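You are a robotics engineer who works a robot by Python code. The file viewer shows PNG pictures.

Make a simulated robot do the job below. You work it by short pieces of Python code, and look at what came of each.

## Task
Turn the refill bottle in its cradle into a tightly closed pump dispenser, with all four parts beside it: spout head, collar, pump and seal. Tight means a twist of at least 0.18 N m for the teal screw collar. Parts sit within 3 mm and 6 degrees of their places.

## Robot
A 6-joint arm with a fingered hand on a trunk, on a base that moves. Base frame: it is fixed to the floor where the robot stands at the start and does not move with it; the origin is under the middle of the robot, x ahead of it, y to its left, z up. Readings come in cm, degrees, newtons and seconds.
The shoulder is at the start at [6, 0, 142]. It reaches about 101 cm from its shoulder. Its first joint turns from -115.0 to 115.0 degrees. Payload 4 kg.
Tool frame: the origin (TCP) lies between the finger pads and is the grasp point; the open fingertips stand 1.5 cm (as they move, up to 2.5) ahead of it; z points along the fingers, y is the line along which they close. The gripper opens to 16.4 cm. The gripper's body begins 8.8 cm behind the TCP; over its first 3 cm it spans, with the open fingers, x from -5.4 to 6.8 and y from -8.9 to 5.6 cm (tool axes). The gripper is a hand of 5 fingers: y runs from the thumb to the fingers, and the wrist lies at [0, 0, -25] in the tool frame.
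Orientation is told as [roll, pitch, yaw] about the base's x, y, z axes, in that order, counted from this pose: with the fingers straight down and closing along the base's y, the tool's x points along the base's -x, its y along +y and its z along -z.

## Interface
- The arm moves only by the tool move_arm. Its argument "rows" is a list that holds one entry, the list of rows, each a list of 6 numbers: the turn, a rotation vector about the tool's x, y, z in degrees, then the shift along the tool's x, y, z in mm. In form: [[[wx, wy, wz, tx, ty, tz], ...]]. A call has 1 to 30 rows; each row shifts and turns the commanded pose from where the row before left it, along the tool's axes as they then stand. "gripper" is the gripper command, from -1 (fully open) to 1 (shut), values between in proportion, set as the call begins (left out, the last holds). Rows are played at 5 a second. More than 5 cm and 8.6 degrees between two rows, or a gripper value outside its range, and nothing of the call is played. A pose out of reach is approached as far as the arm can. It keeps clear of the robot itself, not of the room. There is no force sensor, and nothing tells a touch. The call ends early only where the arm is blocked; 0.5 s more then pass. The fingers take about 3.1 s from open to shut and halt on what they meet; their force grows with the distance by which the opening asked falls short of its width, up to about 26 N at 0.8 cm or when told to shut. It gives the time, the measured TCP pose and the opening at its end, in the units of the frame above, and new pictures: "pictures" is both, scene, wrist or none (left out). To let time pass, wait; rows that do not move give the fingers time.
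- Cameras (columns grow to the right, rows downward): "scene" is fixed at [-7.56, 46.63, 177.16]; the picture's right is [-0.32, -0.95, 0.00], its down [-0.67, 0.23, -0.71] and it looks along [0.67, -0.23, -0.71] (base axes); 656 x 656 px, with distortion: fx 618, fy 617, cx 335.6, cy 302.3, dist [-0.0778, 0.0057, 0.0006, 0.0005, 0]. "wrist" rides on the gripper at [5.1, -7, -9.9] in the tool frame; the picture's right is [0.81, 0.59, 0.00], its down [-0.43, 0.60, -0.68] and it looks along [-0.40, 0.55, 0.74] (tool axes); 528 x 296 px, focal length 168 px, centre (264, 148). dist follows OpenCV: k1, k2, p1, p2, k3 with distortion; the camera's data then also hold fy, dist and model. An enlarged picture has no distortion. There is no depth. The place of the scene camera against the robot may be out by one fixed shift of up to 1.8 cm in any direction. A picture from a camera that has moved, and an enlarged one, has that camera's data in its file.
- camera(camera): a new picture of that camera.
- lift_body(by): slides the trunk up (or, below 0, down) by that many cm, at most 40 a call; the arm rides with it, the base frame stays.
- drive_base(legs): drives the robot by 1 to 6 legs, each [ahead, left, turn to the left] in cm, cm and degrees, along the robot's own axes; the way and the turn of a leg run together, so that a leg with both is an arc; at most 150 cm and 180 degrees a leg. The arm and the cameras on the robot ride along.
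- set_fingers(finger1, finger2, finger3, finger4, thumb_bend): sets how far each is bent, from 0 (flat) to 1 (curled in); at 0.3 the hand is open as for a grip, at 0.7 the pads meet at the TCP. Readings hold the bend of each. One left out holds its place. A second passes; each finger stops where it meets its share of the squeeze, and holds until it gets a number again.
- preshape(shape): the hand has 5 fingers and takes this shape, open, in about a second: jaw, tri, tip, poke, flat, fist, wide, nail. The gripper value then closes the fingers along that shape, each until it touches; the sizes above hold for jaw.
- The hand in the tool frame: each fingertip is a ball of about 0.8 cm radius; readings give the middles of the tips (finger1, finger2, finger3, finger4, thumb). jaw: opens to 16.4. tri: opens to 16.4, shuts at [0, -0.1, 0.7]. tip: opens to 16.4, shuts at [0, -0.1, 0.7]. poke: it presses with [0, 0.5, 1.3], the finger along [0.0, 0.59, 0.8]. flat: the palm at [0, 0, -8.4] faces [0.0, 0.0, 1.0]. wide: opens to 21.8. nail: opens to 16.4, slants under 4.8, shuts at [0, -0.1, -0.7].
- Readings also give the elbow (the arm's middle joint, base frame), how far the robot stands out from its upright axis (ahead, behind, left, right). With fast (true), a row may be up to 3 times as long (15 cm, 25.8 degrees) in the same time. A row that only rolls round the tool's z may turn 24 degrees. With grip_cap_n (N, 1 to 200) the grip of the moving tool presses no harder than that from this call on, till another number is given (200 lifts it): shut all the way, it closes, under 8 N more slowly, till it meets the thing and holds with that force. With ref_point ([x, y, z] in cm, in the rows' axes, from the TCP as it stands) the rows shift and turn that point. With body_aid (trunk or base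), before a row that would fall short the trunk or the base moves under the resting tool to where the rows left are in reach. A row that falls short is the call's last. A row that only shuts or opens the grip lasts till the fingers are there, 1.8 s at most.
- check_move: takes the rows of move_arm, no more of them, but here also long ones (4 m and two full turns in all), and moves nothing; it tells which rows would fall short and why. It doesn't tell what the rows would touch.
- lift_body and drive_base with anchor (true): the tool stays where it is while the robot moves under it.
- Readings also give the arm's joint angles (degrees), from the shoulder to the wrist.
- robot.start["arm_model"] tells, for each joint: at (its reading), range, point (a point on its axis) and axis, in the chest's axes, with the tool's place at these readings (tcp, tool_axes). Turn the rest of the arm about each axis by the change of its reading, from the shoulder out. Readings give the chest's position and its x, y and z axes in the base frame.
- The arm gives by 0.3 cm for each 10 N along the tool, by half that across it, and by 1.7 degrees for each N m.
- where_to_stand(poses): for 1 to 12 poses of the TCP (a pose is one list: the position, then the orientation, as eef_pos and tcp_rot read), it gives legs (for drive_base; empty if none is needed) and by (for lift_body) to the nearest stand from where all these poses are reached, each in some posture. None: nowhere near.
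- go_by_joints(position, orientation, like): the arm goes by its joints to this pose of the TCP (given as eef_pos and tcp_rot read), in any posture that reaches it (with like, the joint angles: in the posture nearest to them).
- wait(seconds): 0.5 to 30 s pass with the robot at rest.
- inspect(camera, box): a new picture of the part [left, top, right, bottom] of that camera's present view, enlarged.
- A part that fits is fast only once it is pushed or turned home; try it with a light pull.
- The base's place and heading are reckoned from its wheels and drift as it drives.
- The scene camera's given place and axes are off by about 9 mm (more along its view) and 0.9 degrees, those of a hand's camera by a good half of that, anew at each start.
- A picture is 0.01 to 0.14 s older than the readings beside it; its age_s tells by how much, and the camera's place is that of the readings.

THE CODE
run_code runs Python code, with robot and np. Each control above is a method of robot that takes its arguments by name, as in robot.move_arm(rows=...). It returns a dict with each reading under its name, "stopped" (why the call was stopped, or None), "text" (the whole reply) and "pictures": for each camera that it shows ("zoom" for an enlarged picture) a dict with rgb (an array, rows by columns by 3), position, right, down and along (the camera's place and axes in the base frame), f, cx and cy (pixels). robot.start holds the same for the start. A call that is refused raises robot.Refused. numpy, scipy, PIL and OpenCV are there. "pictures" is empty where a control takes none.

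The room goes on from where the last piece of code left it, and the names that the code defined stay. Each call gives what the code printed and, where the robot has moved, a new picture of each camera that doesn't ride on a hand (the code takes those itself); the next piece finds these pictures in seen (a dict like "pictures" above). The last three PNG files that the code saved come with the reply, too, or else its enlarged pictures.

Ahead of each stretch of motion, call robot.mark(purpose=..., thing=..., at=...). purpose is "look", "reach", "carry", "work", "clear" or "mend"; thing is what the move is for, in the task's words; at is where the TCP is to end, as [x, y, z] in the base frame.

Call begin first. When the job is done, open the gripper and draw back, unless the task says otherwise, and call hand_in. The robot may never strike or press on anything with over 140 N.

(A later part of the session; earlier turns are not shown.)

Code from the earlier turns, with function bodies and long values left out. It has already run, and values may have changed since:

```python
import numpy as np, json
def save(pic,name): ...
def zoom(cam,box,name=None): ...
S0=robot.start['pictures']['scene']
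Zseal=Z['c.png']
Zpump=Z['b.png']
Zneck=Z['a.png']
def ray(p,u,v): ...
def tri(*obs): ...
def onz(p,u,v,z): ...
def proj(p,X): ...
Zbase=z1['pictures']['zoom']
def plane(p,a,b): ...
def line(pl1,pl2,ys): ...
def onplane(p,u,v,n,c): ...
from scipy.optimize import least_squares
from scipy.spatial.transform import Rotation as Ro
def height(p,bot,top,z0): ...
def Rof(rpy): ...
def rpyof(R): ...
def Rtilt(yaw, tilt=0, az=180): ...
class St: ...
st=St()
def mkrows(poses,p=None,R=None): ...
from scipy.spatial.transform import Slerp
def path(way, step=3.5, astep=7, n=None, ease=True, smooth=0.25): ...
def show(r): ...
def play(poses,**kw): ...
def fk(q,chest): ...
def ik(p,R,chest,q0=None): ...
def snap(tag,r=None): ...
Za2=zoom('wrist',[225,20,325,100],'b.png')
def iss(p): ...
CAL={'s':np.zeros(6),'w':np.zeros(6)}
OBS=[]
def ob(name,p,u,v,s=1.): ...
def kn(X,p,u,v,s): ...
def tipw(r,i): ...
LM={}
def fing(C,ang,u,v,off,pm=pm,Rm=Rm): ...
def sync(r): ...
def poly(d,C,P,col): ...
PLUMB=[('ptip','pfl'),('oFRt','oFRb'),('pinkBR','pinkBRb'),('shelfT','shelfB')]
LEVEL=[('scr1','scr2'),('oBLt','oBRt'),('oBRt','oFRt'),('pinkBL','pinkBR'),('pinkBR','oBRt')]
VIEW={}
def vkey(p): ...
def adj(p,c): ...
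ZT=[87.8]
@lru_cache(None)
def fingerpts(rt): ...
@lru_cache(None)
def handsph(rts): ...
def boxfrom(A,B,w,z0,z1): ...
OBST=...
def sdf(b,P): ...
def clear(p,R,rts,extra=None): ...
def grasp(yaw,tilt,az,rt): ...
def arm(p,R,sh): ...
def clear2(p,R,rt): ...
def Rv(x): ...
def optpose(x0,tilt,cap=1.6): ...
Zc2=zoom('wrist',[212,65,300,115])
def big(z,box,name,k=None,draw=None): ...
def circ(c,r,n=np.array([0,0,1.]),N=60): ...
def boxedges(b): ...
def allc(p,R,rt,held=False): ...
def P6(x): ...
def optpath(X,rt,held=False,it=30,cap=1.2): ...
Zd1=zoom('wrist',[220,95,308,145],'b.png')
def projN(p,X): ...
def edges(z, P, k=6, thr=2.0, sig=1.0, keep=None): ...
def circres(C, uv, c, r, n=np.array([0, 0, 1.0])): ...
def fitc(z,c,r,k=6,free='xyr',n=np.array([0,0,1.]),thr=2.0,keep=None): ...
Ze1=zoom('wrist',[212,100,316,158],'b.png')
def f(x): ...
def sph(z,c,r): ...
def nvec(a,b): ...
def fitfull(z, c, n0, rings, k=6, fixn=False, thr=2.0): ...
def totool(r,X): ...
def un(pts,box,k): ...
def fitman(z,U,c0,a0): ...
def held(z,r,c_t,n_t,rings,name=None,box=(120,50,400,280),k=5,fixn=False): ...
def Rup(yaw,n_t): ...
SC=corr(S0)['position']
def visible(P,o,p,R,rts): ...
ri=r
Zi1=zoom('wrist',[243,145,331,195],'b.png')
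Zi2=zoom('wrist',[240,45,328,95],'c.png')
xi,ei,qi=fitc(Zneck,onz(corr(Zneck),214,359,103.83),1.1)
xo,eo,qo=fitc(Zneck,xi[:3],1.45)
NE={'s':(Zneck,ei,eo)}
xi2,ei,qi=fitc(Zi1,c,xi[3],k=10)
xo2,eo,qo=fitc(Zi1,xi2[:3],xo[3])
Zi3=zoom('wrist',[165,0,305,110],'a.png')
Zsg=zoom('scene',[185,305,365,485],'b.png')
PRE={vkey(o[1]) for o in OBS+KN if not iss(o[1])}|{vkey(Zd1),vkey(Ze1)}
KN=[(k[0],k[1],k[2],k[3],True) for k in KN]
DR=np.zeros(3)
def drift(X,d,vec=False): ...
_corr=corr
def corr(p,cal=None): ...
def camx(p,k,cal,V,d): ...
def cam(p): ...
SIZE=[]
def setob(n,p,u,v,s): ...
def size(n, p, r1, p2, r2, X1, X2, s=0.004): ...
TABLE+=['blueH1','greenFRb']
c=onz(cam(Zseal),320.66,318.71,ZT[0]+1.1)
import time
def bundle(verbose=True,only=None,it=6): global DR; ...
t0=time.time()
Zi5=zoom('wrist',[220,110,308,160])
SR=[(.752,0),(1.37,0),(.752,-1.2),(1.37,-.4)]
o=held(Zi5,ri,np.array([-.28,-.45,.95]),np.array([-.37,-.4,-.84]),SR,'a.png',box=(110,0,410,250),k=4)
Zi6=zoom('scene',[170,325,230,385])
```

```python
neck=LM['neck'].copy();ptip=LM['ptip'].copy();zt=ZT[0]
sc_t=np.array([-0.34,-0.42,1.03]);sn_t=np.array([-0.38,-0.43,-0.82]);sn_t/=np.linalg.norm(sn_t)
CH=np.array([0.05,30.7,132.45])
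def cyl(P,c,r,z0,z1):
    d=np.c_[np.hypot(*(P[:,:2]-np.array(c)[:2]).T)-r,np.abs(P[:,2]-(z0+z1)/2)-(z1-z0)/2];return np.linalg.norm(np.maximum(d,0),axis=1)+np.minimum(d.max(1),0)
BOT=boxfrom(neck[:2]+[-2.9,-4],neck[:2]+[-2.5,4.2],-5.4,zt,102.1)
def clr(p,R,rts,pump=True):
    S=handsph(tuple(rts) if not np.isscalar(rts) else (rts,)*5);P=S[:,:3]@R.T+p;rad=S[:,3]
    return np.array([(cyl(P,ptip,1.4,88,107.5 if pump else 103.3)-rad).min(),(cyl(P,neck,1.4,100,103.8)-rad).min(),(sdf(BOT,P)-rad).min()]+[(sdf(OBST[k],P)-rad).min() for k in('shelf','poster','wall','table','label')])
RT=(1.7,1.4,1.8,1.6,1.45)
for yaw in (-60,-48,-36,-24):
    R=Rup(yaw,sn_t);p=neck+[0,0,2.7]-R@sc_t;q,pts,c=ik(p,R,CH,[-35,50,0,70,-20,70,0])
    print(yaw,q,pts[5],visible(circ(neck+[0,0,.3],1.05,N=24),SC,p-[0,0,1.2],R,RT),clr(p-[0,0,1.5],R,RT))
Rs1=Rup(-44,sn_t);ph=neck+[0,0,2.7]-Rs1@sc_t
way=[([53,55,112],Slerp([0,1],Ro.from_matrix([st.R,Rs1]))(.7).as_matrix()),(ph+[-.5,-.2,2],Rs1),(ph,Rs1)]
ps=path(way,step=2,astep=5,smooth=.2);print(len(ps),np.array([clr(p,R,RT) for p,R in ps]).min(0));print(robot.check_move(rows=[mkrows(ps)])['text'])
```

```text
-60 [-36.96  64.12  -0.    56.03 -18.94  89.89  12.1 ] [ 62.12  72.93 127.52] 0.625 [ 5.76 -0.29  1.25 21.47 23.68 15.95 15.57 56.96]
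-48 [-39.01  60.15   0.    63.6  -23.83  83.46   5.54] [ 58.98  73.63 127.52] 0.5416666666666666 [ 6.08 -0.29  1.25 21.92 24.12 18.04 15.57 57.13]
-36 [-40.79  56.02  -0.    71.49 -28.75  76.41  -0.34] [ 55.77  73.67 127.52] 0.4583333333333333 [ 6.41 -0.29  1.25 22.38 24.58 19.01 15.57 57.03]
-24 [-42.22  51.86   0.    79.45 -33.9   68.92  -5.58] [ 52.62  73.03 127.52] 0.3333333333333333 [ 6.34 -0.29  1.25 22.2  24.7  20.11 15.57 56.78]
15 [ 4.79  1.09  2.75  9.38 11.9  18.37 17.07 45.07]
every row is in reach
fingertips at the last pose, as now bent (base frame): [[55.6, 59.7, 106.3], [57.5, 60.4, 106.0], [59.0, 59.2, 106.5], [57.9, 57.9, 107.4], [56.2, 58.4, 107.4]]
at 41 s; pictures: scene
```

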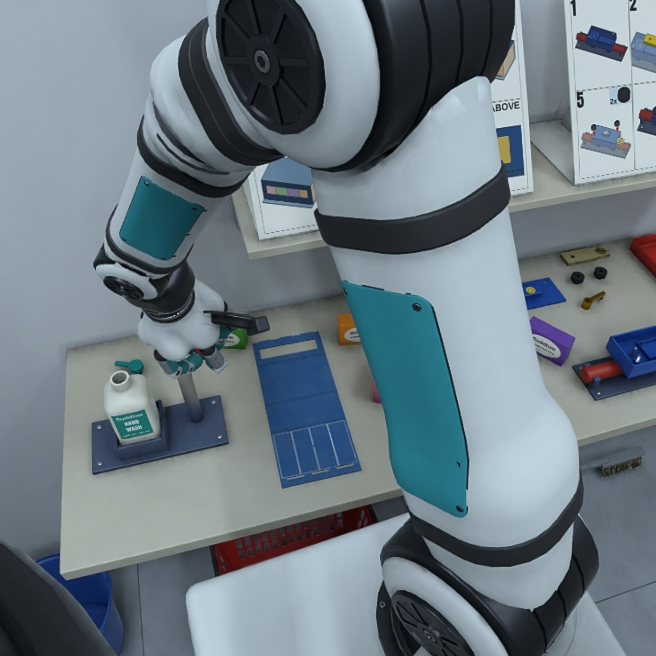

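```python
YS=-36;Rs1=Rup(YS,sn_t);ph=neck+[0,0,2.7]-Rs1@sc_t
way=[([53,55,112],Slerp([0,1],Ro.from_matrix([st.R,Rs1]))(.7).as_matrix()),(ph+[-.5,-.2,2],Rs1),(ph,Rs1)]
ps=path(way,step=2,astep=5,smooth=.2)
r=play(ps); rj=r; print(r['fingertips'],r['chest position'])
e=snap('j'); save(e['w'],'c.png')
Zj1=zoom('wrist',[220,100,308,150],'a.png'); Zj2=zoom('scene',[85,335,155,405],'b.png')
```

```text
{'time': 44.5, 'eef_pos': [57.18, 59.54, 107.1], 'tcp_rot': [-27.8, -22.3, -30.4], 'grip_width': 2.37, 'bend': [0.65, 0.68, 0.66, 0.66, 0.64], 'joint angles': [-40.5, 55.4, 0.0, 72.2, -28.8, 76.2, -0.1], 'elbow': [29.61, 51.13, 149.47], 'stopped': None}
err [0.04 0.15 0.06] [-0.1   0.07 -0.01]
[[1.57, -0.7, 0.58], [0.81, 1.18, 0.51], [-1.15, 1.36, 0.68], [-1.5, -0.68, 0.43], [0.0, -1.44, 0.38]] [0.21, 31.02, 132.62]
at 44 s; pictures: scene, c.png, a.png, b.png
```

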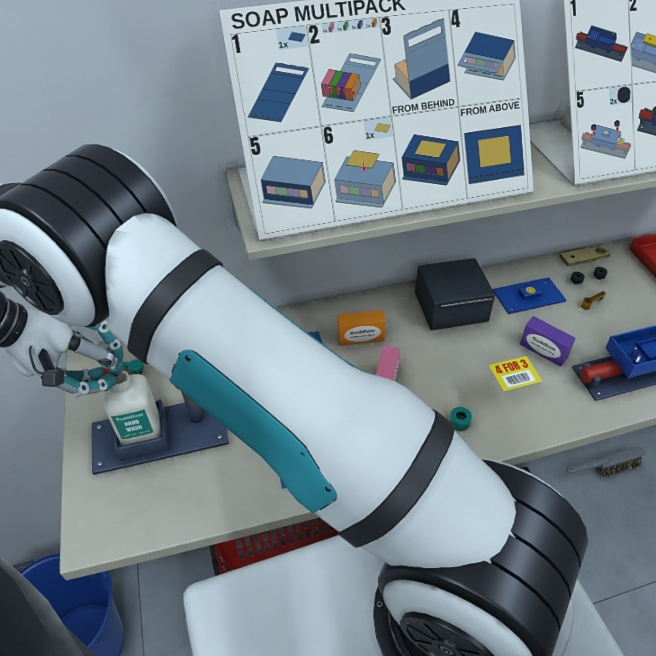

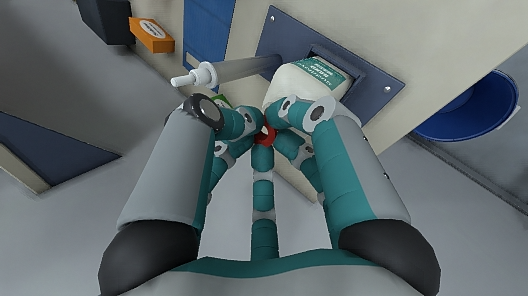

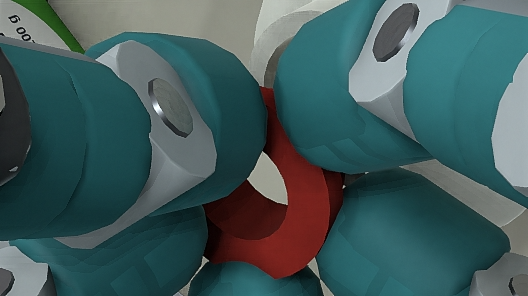

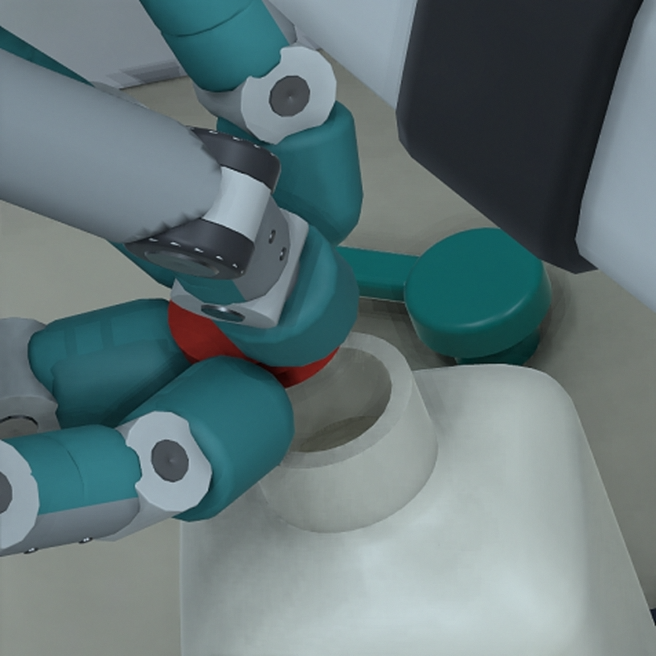

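```python
Zj3=zoom('wrist',[155,50,243,100],'a.png'); Zj4=zoom('wrist',[250,0,420,96],'b.png'); Zj5=zoom('wrist',[220,75,308,125])
Zplate=Zbase
for k in ('ptip','pfl','scr1','scr2'): print(k,proj(cam(Zj3),LM[k]),proj(cam(Zj4),LM[k]))
big(Zj5,(200,80,400,280),'c.png',draw=[(circ(neck,1.07),'red'),(circ(neck,1.4),'red')])
```

```text
ptip [116.21 204.56] [-232.3   260.65]
pfl [315.29 161.12] [-128.61  238.02]
scr1 [612.67  94.22] [ 26.28 203.18]
scr2 [ 699.46 -177.79] [71.49 61.5 ]
at 44 s; pictures: a.png, b.png, c.png
```

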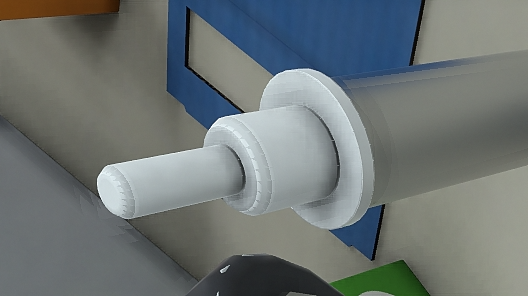

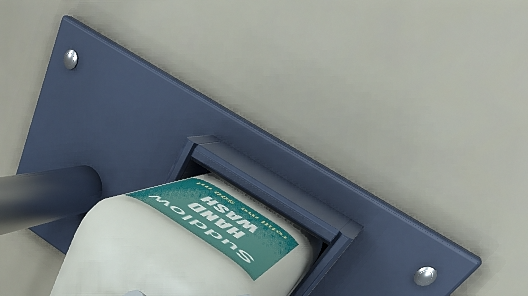

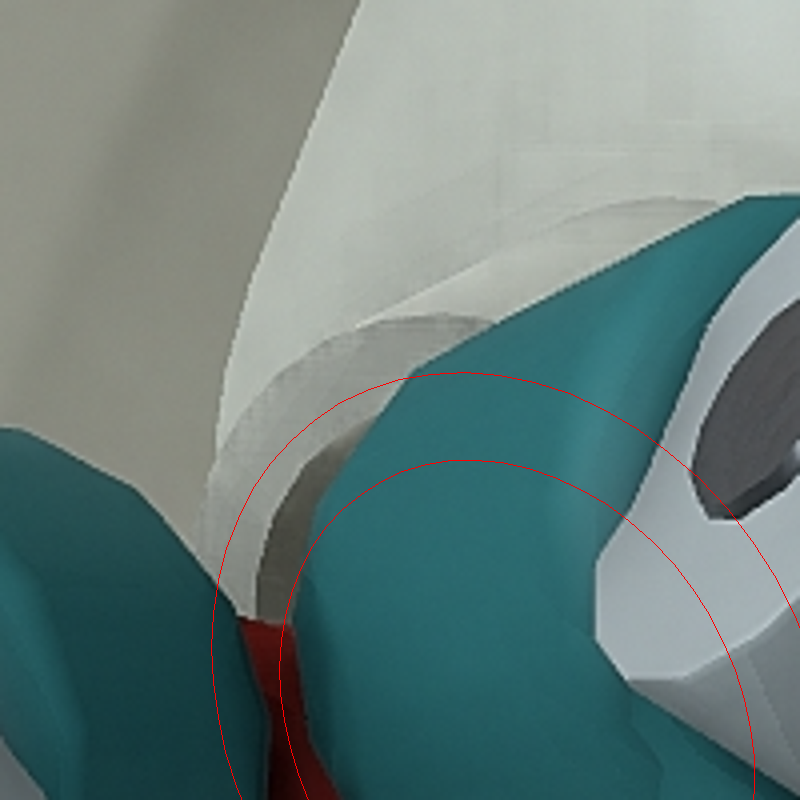

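```python
pf=LM['pfl']
xa,ea,qa=fitc(Zpump,onz(cam(Zpump),327,335,pf[2]),1.3,k=6);print(xa,qa)
c=onz(cam(Zj3),311,149,pf[2])
xb,eb,qb=fitc(Zj3,c,xa[3],k=5);print(xb,qb)
big(Zpump,(200,110,460,440),'a.png',k=3,draw=[(circ(xa[:3],xa[3]),'red'),(circ(xa[:3]-[0,0,.25],xa[3]),'yellow'),(circ(xa[:3],.8),'red'),(circ(xa[:3]+[0,0,1.4],.8),'red'),(circ(xa[:3]+[0,0,3.9],.37),'red')])
big(Zj3,(80,50,400,250),'b.png',k=3,draw=[(circ(xb[:3],xb[3]),'red'),(circ(xb[:3]-[0,0,.25],xb[3]),'yellow'),(circ(xb[:3],.8),'red'),(circ(xb[:3]+[0,0,1.4],.8),'red'),(circ(xb[:3]+[0,0,3.9],.37),'red')])
bx=(200,80,400,280)
Un=[(un([(201,540),(208,490),(235,425),(280,370),(340,333),(400,316),(450,315),(490,323)],bx,4),1.4,0),(un([(256,610),(258,560),(275,505),(310,455),(360,421)],bx,4),1.07,0)]
s=least_squares(lambda y:np.concatenate([circres(cam(Zj5),uv,np.r_[y,neck[2]],r_) for uv,r_,h in Un]),neck[:2]);print(s.x,s.fun)
nj=np.r_[s.x,neck[2]];print(proj(cam(Zj5),nj))
```

```text
[ 57.82  49.28 103.53   1.35] (74, 0.35)
[ 57.68  49.11 103.53   1.36] (74, 0.41)
[57.06 58.18] [ 2.24  1.06  0.25 -0.21 -0.1  -0.1   0.26  1.07  0.   -0.88 -1.24 -1.1  -0.35]
[320.88 248.56]
at 44 s; pictures: a.png, b.png
```

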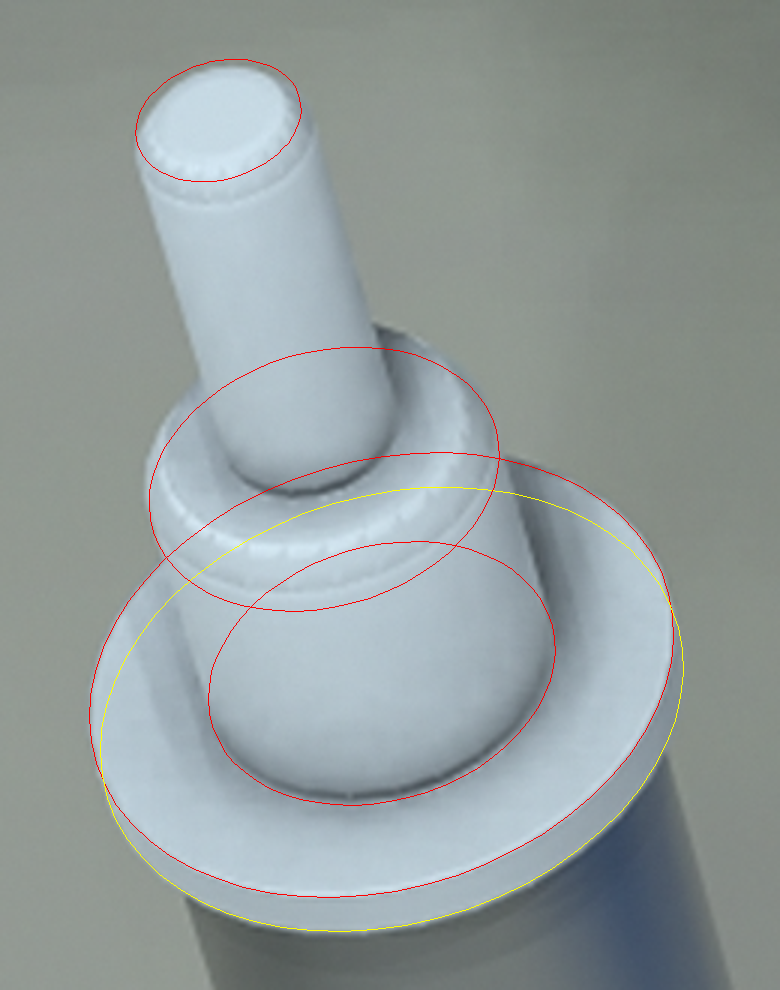

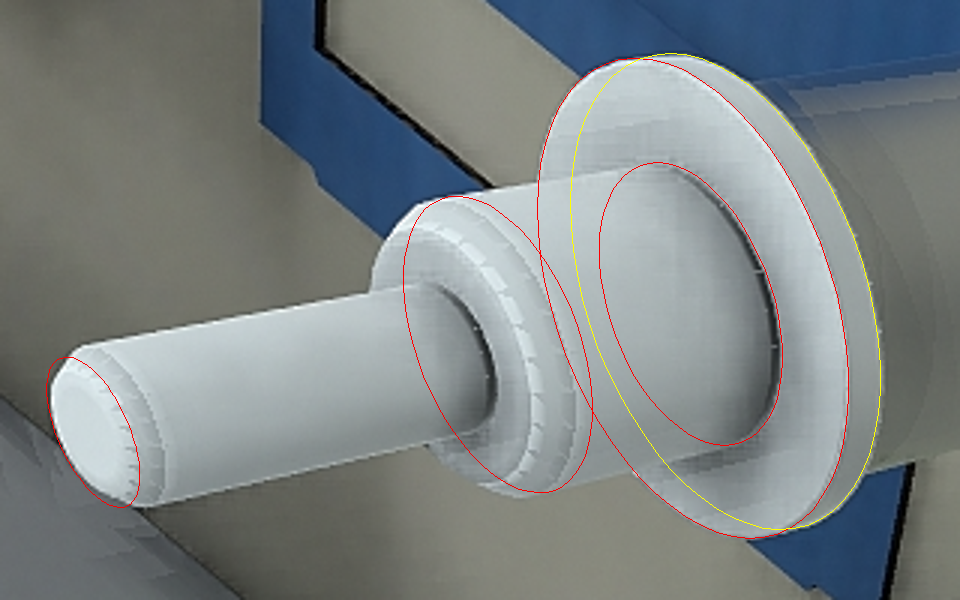

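```python
setob('pfl',Zpump,*proj(cam(Zpump),xa[:3]),1);setob('pfl',Zj3,*proj(cam(Zj3),xb[:3]),.7);size('pfl',Zj3,xb[3],Zpump,xa[3],xb[:3],xa[:3])
setob('ptip',Zpump,273.5,149.5,1.5);setob('ptip',Zj3,110,193,1.5)
ob('scr2',Zj4,71,59,1);ob('scr3',Zj4,426,276,1);ob('scr3',Zbase,82,543,1.5);LEVEL.append(('scr2','scr3'))
ob('neck',Zj5,320.88,248.56,1.5)
bundle(only=['neck','pfl','ptip','scr1','scr2','scr3']);print(VIEW[vkey(Zj3)],VIEW[vkey(Zi1)]);neck=LM['neck'].copy()
big(Zj1,(170,60,380,296),'a.png',k=4); big(Zj2,(140,270,420,480),'b.png',k=3,draw=[(circ(neck,1.07),'yellow'),(circ(neck,1.4),'yellow')])
```

```text
scene [ 0.15 -0.29  0.64  0.81  0.76  2.47] [0.11 0.16 0.16 0.26 0.18 0.23]
wrist [ 0.18 -0.01  0.16 -0.12  0.08  0.19] [0.1  0.12 0.14 0.07 0.06 0.09] table 87.94 0.11 drift [-0.09 -0.28  0.03] [0.15 0.14 0.18]
neck [ 57.06  58.27 103.91] [0.08 0.07 0.1 ] [1.1  0.32 0.16 0.61]
pfl [ 57.69  49.22 103.62] [0.08 0.07 0.09] [0.51 0.43 0.09 0.08]
ptip [ 57.69  49.21 107.5 ] [0.09 0.08 0.09] [0.5  0.37 0.08 0.01]
scr1 [59.9  45.9  88.88] [0.1  0.08 0.13] [0.22 0.48 1.1  0.38]
scr2 [52.73 46.34 88.87] [0.09 0.08 0.12] [0.37 1.34 0.47 0.27 0.17]
scr3 [53.89 65.68 88.87] [0.1  0.09 0.13] [0.25 0.52]
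[0.01 0.   0.01 0.03 0.02 0.  ] [-0.01 -0.    0.01 -0.03 -0.01  0.03]
at 44 s; pictures: a.png, b.png
```

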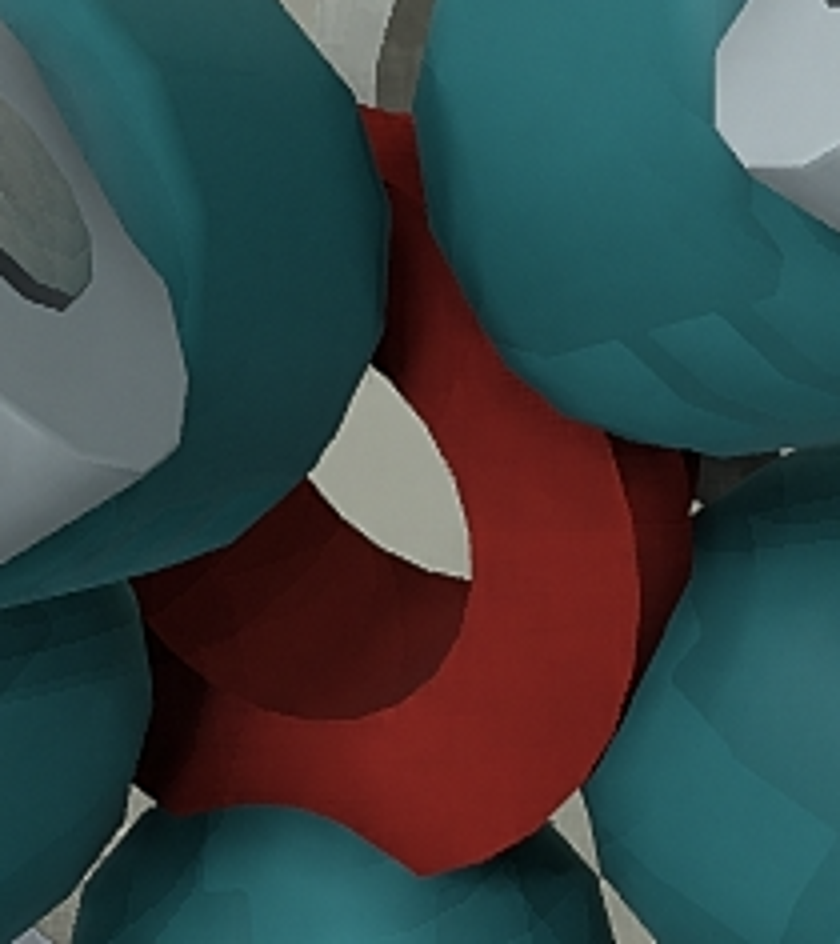

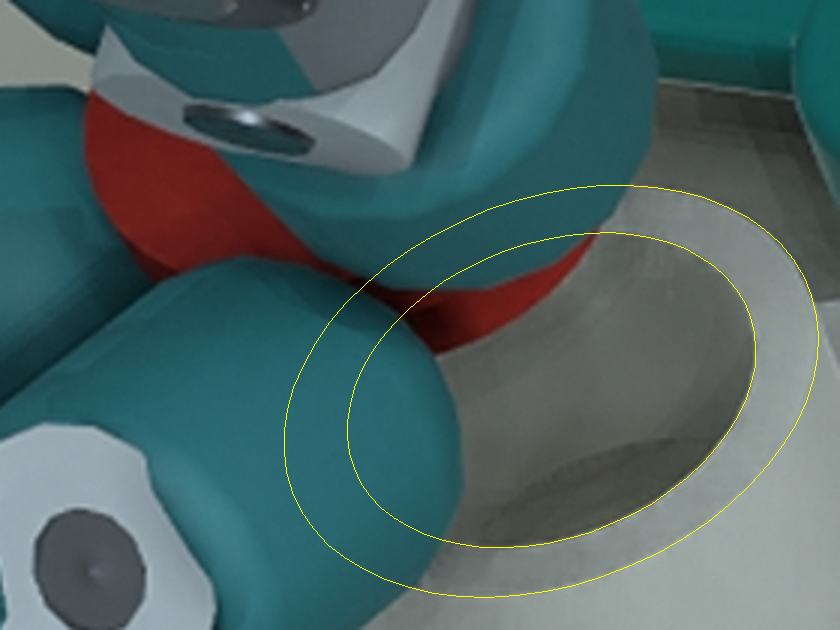

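```python
bw=(170,60,380,296);bs=(140,270,420,480)
Uw=[(un([(372,366),(405,395),(432,435),(455,485),(468,535),(471,585),(462,635),(440,678),(400,708),(340,720),(280,714),(220,691),(165,648)],bw,4),.752,0),
(un([(608,435),(625,490),(636,550),(639,620),(632,685),(612,740),(582,790),(545,822),(490,856),(430,876),(135,786),(156,802)],bw,4),1.37,0),
(un([(310,477),(340,512),(380,546),(425,569),(468,579)],bw,4),.752,-1.2),(un([(686,455),(691,500),(692,560)],bw,4),1.37,-.4)]
Us=[(un([(90,95),(84,130),(88,170),(105,210),(135,245),(175,268)],bs,3),1.37,0),(un([(440,354),(480,341),(520,317),(555,288),(580,260),(597,235)],bs,3),1.03,-1.2)]
def fitmulti(VU,c0,a0=(0,0)):
    Cs=[cam(z) for z,U in VU]
    def f(y):
        n=nvec(*y[3:]);return np.concatenate([circres(C,uv,y[:3]+h*n,r,n) for C,(z,U) in zip(Cs,VU) for uv,r,h in U])
    s=least_squares(f,np.r_[c0,a0],loss='soft_l1');sd=np.sqrt(np.diag(np.linalg.inv(s.jac.T@s.jac)))*.6
    print('c',s.x[:3],'tilt',s.x[3:],'sd',sd,'rms',s.fun.std().round(2));return s.x[:3],nvec(*s.x[3:]),s.fun
c,n,res=fitmulti([(Zj1,Uw)],neck+[0,0,2.7])
c,n,res=fitmulti([(Zj1,Uw),(Zj2,Us)],neck+[0,0,2.7]);print(res);print('bottom-neck',c-1.2*n-neck)
dr=[(circ(c+h*n,rr,n),'yellow') for rr,h in SR+[(1.03,-1.2)]]
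big(Zj1,bw,'a.png',k=4,draw=dr); big(Zj2,bs,'b.png',k=3,draw=dr)
```

```text
c [ 57.18  58.65 106.56] tilt [-2.83  3.92] sd [0.04 0.01 0.04 0.19 0.37] rms 0.43
c [ 57.21  58.64 106.53] tilt [-2.76  4.05] sd [0.01 0.   0.01 0.2  0.33] rms 0.49
[-0.66 -1.1  -0.39  0.19  0.43  0.34 -0.12 -0.85 -0.41  0.65  0.38 -0.52 -0.87 -0.58 -0.1   0.27  0.35 -0.27 -0.19 -0.48  0.52  0.53  0.07  0.19  0.13  0.12
  0.35  0.12  0.07  0.19 -0.96 -0.15  0.39  0.03 -0.18  0.09  0.52  0.59  1.21  0.82  0.08  0.41  0.55  0.54  0.32]
bottom-neck [0.22 0.29 1.42]
at 44 s; pictures: a.png, b.png
```

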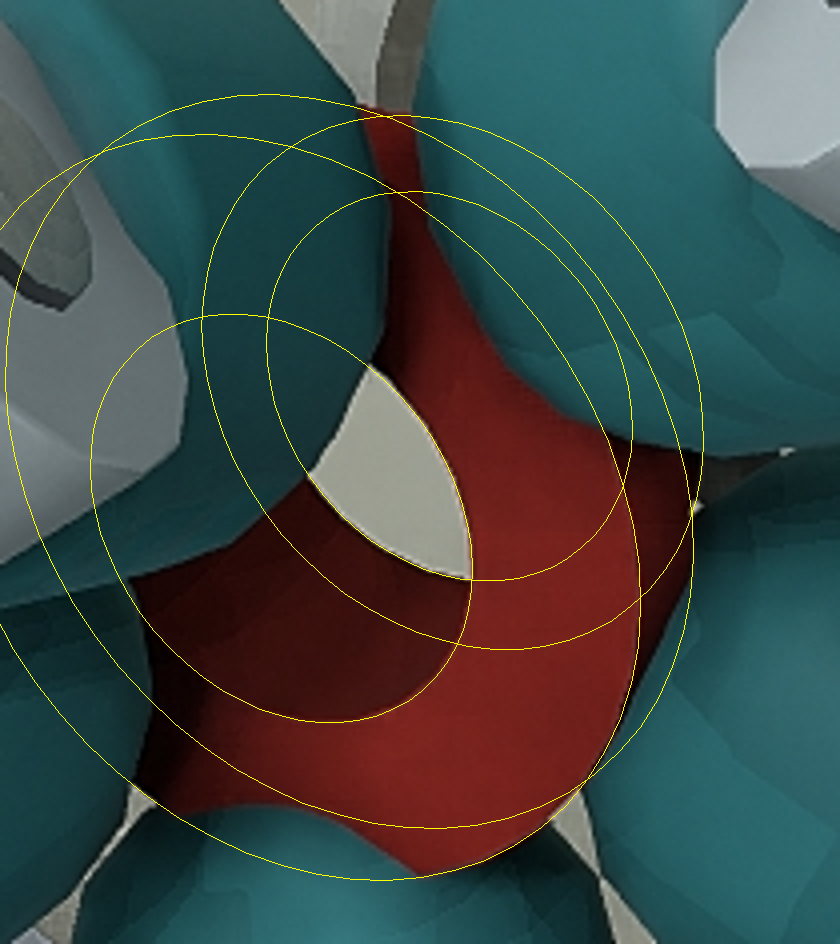

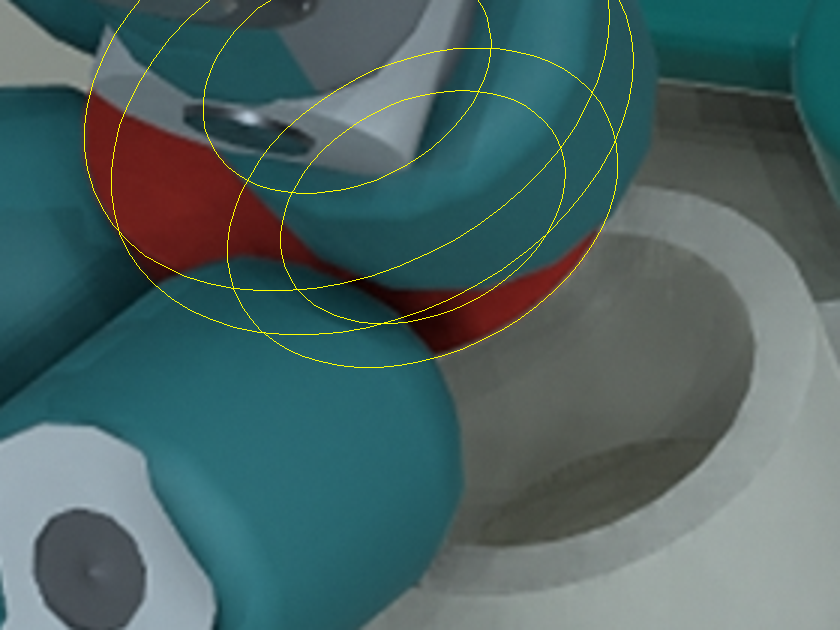

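```python
def align(pt,n,target,nt=np.array([0,0,1.])):
    ax=np.cross(n,nt);s=np.linalg.norm(ax);dR=Ro.from_rotvec(ax/(s+1e-12)*np.arctan2(s,n@nt)).as_matrix()
    return np.array(target)+dR@(st.p-pt),dR@st.R
p1,R1=align(c-1.2*n,n,neck+[0,0,.27])
r=play(path([(p1,R1)],n=5)); rk=r; print(r['fingertips'])
e=snap('k')
Zk1=zoom('wrist',[220,100,308,150]); Zk2=zoom('scene',[85,335,155,405]);Zk3=zoom('wrist',[155,50,243,100]);Zk4=zoom('wrist',[250,0,420,96],'c.png')
def register(zp,zs=None,scr=()):
    # fix this wrist view's pose from the pump flange and screws
    pass
c0=neck+[0,0,1.47];n0=np.array([0,0,1.])
dr=[(circ(c0+h*n0,rr,n0),'yellow') for rr,h in SR+[(1.03,-1.2)]]+[(circ(neck,1.07),'cyan'),(circ(neck,1.4),'cyan')]
bw=(170,30,410,296);bs=(160,290,440,500)
big(Zk1,bw,'a.png',k=4,draw=dr); big(Zk2,bs,'b.png',k=3,draw=dr)
```

```text
{'time': 45.8, 'eef_pos': [57.02, 58.97, 105.95], 'tcp_rot': [-25.6, -17.8, -31.2], 'grip_width': 2.31, 'bend': [0.65, 0.68, 0.66, 0.66, 0.64], 'joint angles': [-38.6, 54.5, 0.0, 74.1, -25.1, 72.9, -3.7], 'elbow': [30.03, 50.31, 149.98], 'stopped': None}
err [ 0.02 -0.01  0.  ] [-0.06  0.12 -0.04]
[[1.57, -0.7, 0.58], [0.89, 1.25, 0.55], [-1.15, 1.36, 0.68], [-1.51, -0.58, 0.55], [0.0, -1.44, 0.38]]
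at 46 s; pictures: scene, c.png, a.png, b.png
```

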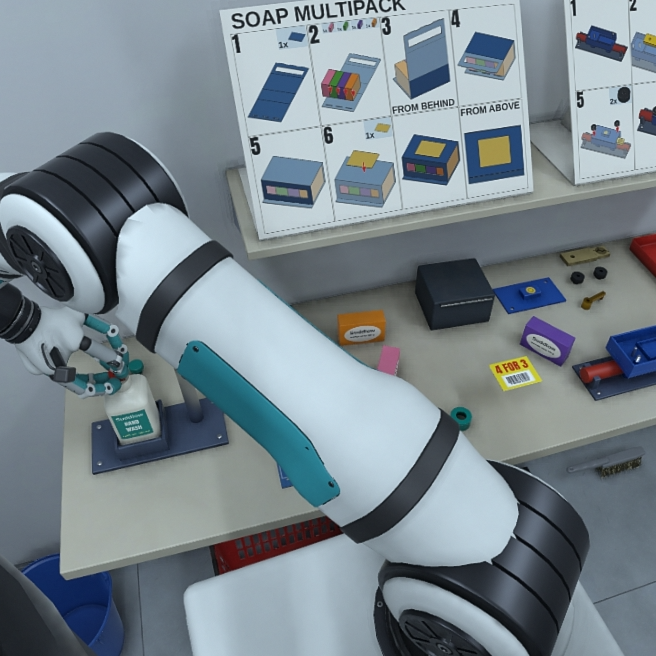

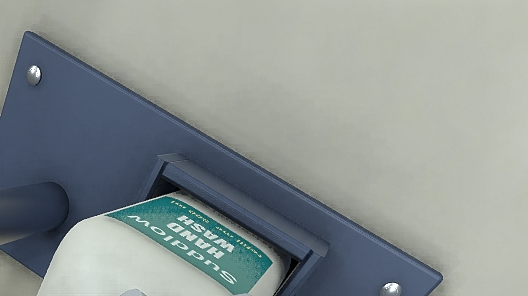

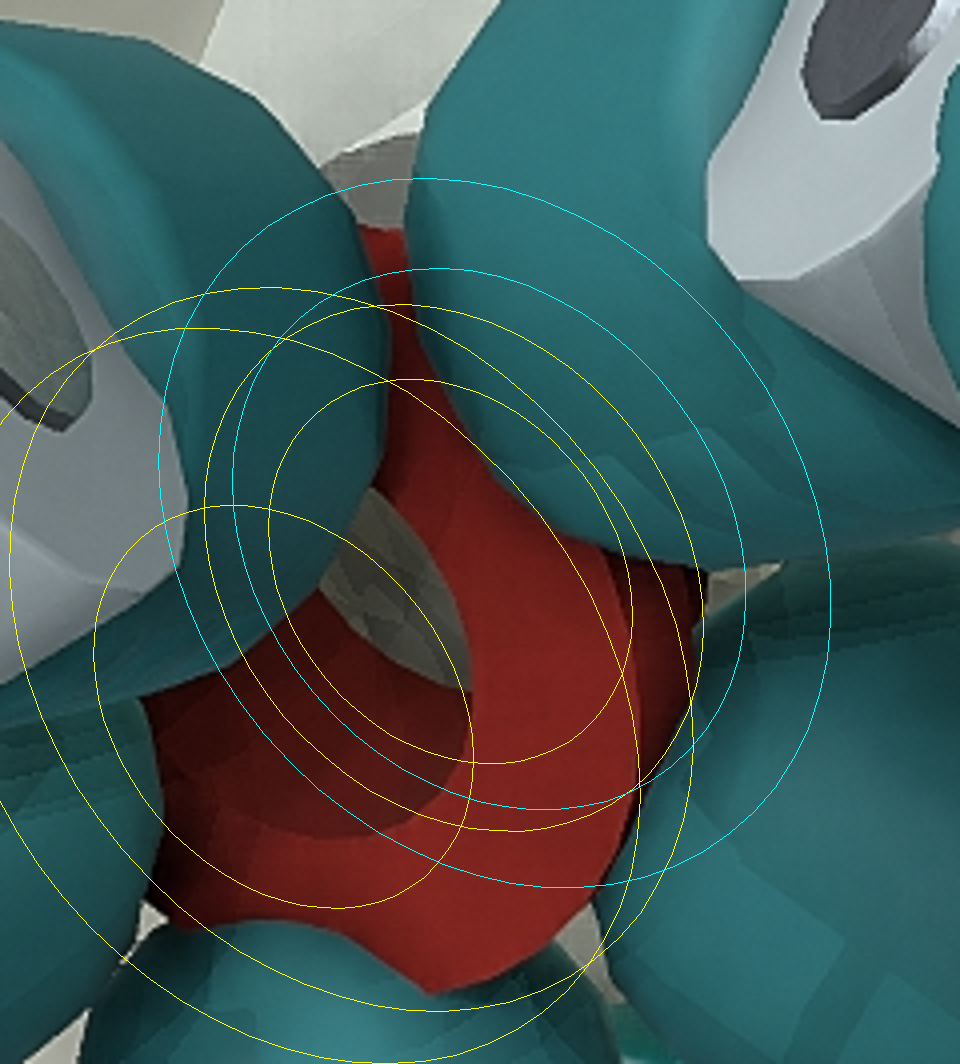

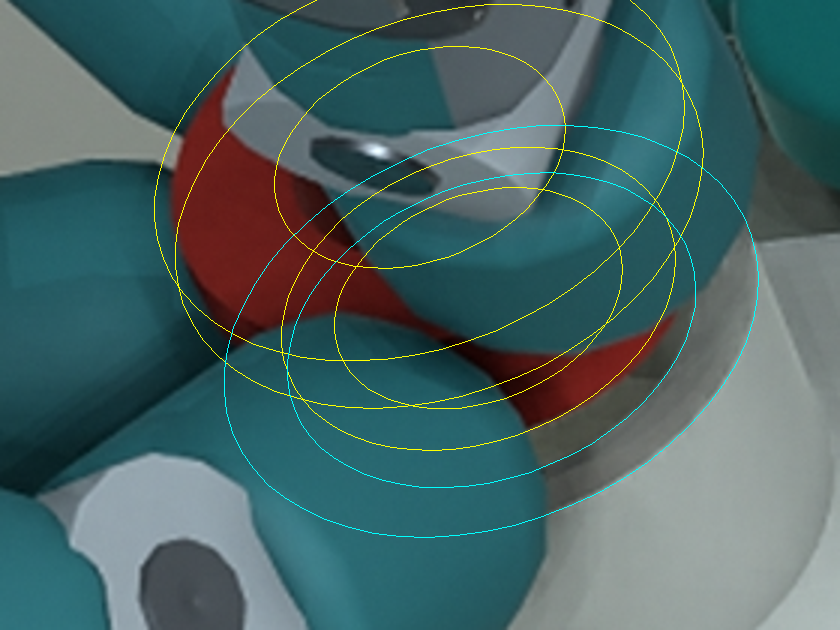

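```python
def regview(items,key,prior=.2):
    # items: (picture, edge points, centre, radius) or (picture, uv, point, None)
    def f(v):
        res=[]
        for z,uv,c,r_,s in items:
            C=adj(corr(z),v);res.append((circres(C,uv,c,r_) if r_ else proj(C,c)-uv)/s)
        return np.concatenate(res+[v/[.12,.12,.12,prior,prior,prior]])
    s=least_squares(f,VIEW.get(key,np.zeros(6)),loss='soft_l1');VIEW[key]=s.x;print('view',s.x,'rms',s.fun.std().round(2),np.sqrt(np.diag(np.linalg.inv(s.jac.T@s.jac))));return s
pf=LM['pfl'].copy();RF=1.35
xb,eb,qb=fitc(Zk3,pf,RF,k=14);xb,eb,qb=fitc(Zk3,xb[:3],RF,k=4);print(xb,qb)
nk=un([(322,163),(350,148),(385,137),(418,133)],bw,4)
regview([(Zk3,eb,pf,RF,1.5),(Zk4,np.array([34,75.]),LM['scr2'],None,1),(Zk4,np.array([391,292.]),LM['scr3'],None,1.5),(Zk1,nk,neck,1.4,.7)],vkey(Zk1))
Uw=[(un([(370,486),(405,517),(432,553),(455,603),(468,652),(471,700),(462,752),(440,795),(400,826),(340,838),(280,831),(220,808)],bw,4),.752,0),
(un([(602,548),(625,608),(637,668),(640,735),(633,803),(613,858),(585,903),(545,940),(490,974),(435,993),(148,903),(168,921)],bw,4),1.37,0),
(un([(320,588),(345,621),(385,656),(428,679),(468,690)],bw,4),.752,-1.2),(un([(684,575),(691,620),(694,675)],bw,4),1.37,-.4),(un([(707,578),(706,610)],bw,4),1.03,-1.2)]
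Us=[(un([(232,68),(200,108),(180,150),(171,200),(178,250),(205,292),(245,325)],bs,3),1.37,0),(un([(528,428),(570,414),(610,389),(645,358),(668,328)],bs,3),1.03,-1.2),(un([(295,185),(305,215),(335,243)],bs,3),.752,0)]
def snapedge(z,U,c,n,k=2.5):
    out=[]
    for uv,r_,h in U:
        e_=edges(z,circ(c+h*n,r_,n,200),k,1.5);d=np.linalg.norm(e_[:,None]-uv,axis=2) if len(e_) else None
        out.append((np.array([e_[j] if d[j,i]<4 else uv[i] for i,j in enumerate(d.argmin(0))]) if len(e_) else uv,r_,h))
    return out
c,n,res=fitmulti([(Zk1,Uw)],c0)
c,n,res=fitmulti([(Zk1,Uw),(Zk2,Us)],c0);print(res);print('bottom-neck',c-1.2*n-neck)
c2,n2,res=fitmulti([(Zk1,snapedge(Zk1,Uw,c,n)),(Zk2,snapedge(Zk2,Us,c,n))],c0);print('bottom-neck',c2-1.2*n2-neck)
dr=[(circ(c+h*n,rr,n),'yellow') for rr,h in SR+[(1.03,-1.2)]]+[(circ(neck,1.07),'cyan'),(circ(neck,1.4),'cyan')]
big(Zk1,bw,'a.png',k=4,draw=dr); big(Zk2,bs,'b.png',k=3,draw=dr)
```

```text
[ 57.46  49.29 103.62   1.35] (60, 0.47)
view [ 0.07  0.01  0.03  0.19 -0.03  0.07] rms 0.32 [0.1  0.09 0.08 0.04 0.03 0.03]
c [ 57.    58.15 105.43] tilt [ 1.26 -0.57] sd [0.03 0.01 0.04 0.19 0.29] rms 0.43
c [ 56.97  58.16 105.48] tilt [ 1.33 -0.66] sd [0.01 0.   0.01 0.19 0.28] rms 0.67
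[-0.1  -0.7  -0.72 -0.14  0.13  0.23 -0.02 -0.61 -0.4   0.38  0.06 -1.08 -0.38 -0.67 -0.4  -0.09 -0.46 -0.17  0.09  0.93  0.81  0.14  1.12  0.46  0.58  0.21
  0.04  0.1   0.27 -0.14  0.21  0.32  0.6  -0.36 -0.77 -0.72 -0.24  0.31  0.13  0.48 -0.1   1.87  0.79  0.91  0.82  0.71  1.51  1.77  1.56]
bottom-neck [-0.12 -0.09  0.37]
c [ 56.98  58.16 105.46] tilt [ 1.63 -0.59] sd [0.01 0.   0.01 0.19 0.28] rms 0.73
bottom-neck [-0.11 -0.09  0.35]
at 46 s; pictures: a.png, b.png
```

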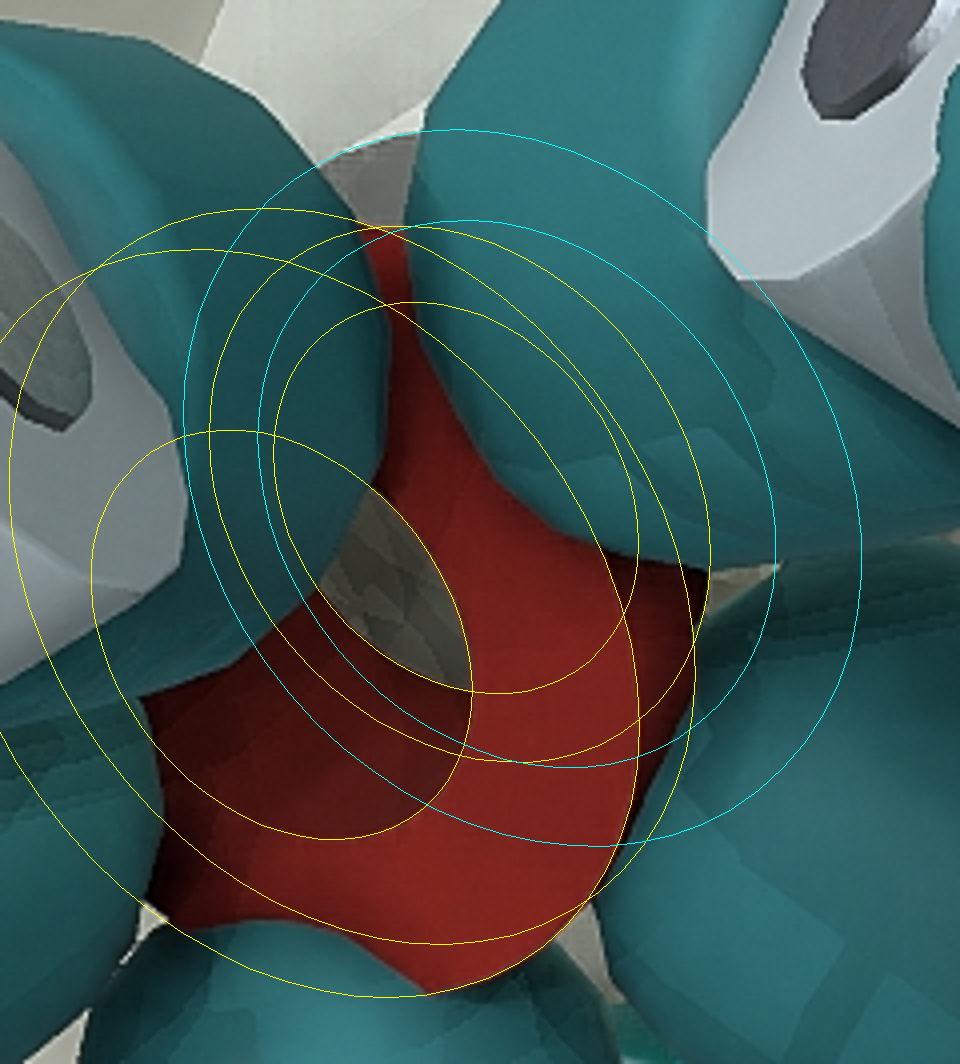

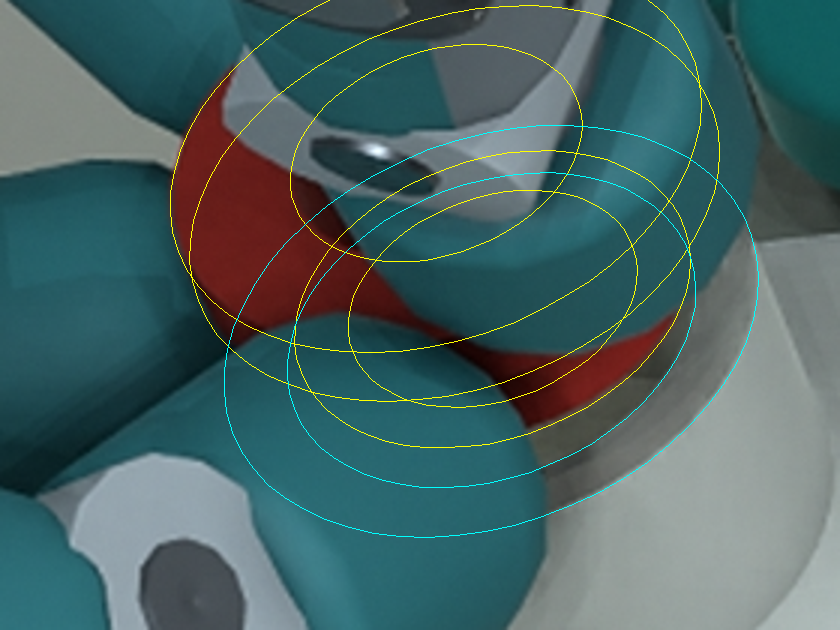

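```python
ck,nk_=c,n
p1,R1=align(c-1.2*n,n,neck+[-.01,-.01,.1])
r=play(path([(p1,R1)],n=3)); rl=r; print(r['fingertips'])
Zl1=zoom('wrist',[220,100,308,150]); Zl2=zoom('scene',[85,335,155,405]);Zl3=zoom('wrist',[155,50,243,100]);Zl4=zoom('wrist',[245,10,415,106],'c.png')
def screw(z,X,R=14):
    uv=proj(cam(z),X);im=z['rgb'].astype(float);yy,xx=np.mgrid[:im.shape[0],:im.shape[1]]
    m=(np.hypot(xx-uv[0],yy-uv[1])<R+8);b=im[...,0]/(im[...,2]+1)
    return uv
xb,eb,qb=fitc(Zl3,pf,RF,k=14);xb,eb,qb=fitc(Zl3,xb[:3],RF,k=4);print(xb,qb)
print(proj(cam(Zl4),LM['scr2']),proj(cam(Zl4),LM['scr3']))
big(Zl1,bw,'a.png',k=4); big(Zl2,bs,'b.png',k=3,draw=[(circ(neck,1.07),'cyan'),(circ(neck,1.4),'cyan'),(circ(neck+[0,0,.1],1.03),'yellow'),(circ(neck+[0,0,1.3],1.37),'yellow')])
```

```text
{'time': 46.6, 'eef_pos': [57.18, 59.21, 105.71], 'tcp_rot': [-25.4, -19.1, -31.3], 'grip_width': 2.31, 'bend': [0.65, 0.68, 0.66, 0.66, 0.64], 'joint angles': [-39.0, 54.9, 0.0, 73.9, -26.1, 72.6, -2.3], 'elbow': [30.07, 50.35, 149.75], 'stopped': None}
err [0.11 0.14 0.04] [ 0.09  0.24 -0.08]
[[1.57, -0.7, 0.58], [0.92, 1.11, 0.45], [-1.15, 1.36, 0.68], [-1.51, -0.58, 0.55], [0.0, -1.44, 0.38]]
[ 57.44  49.37 103.62   1.35] (59, 0.37)
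[47.11 37.04] [408.84 256.97]
at 47 s; pictures: scene, c.png, a.png, b.png
```

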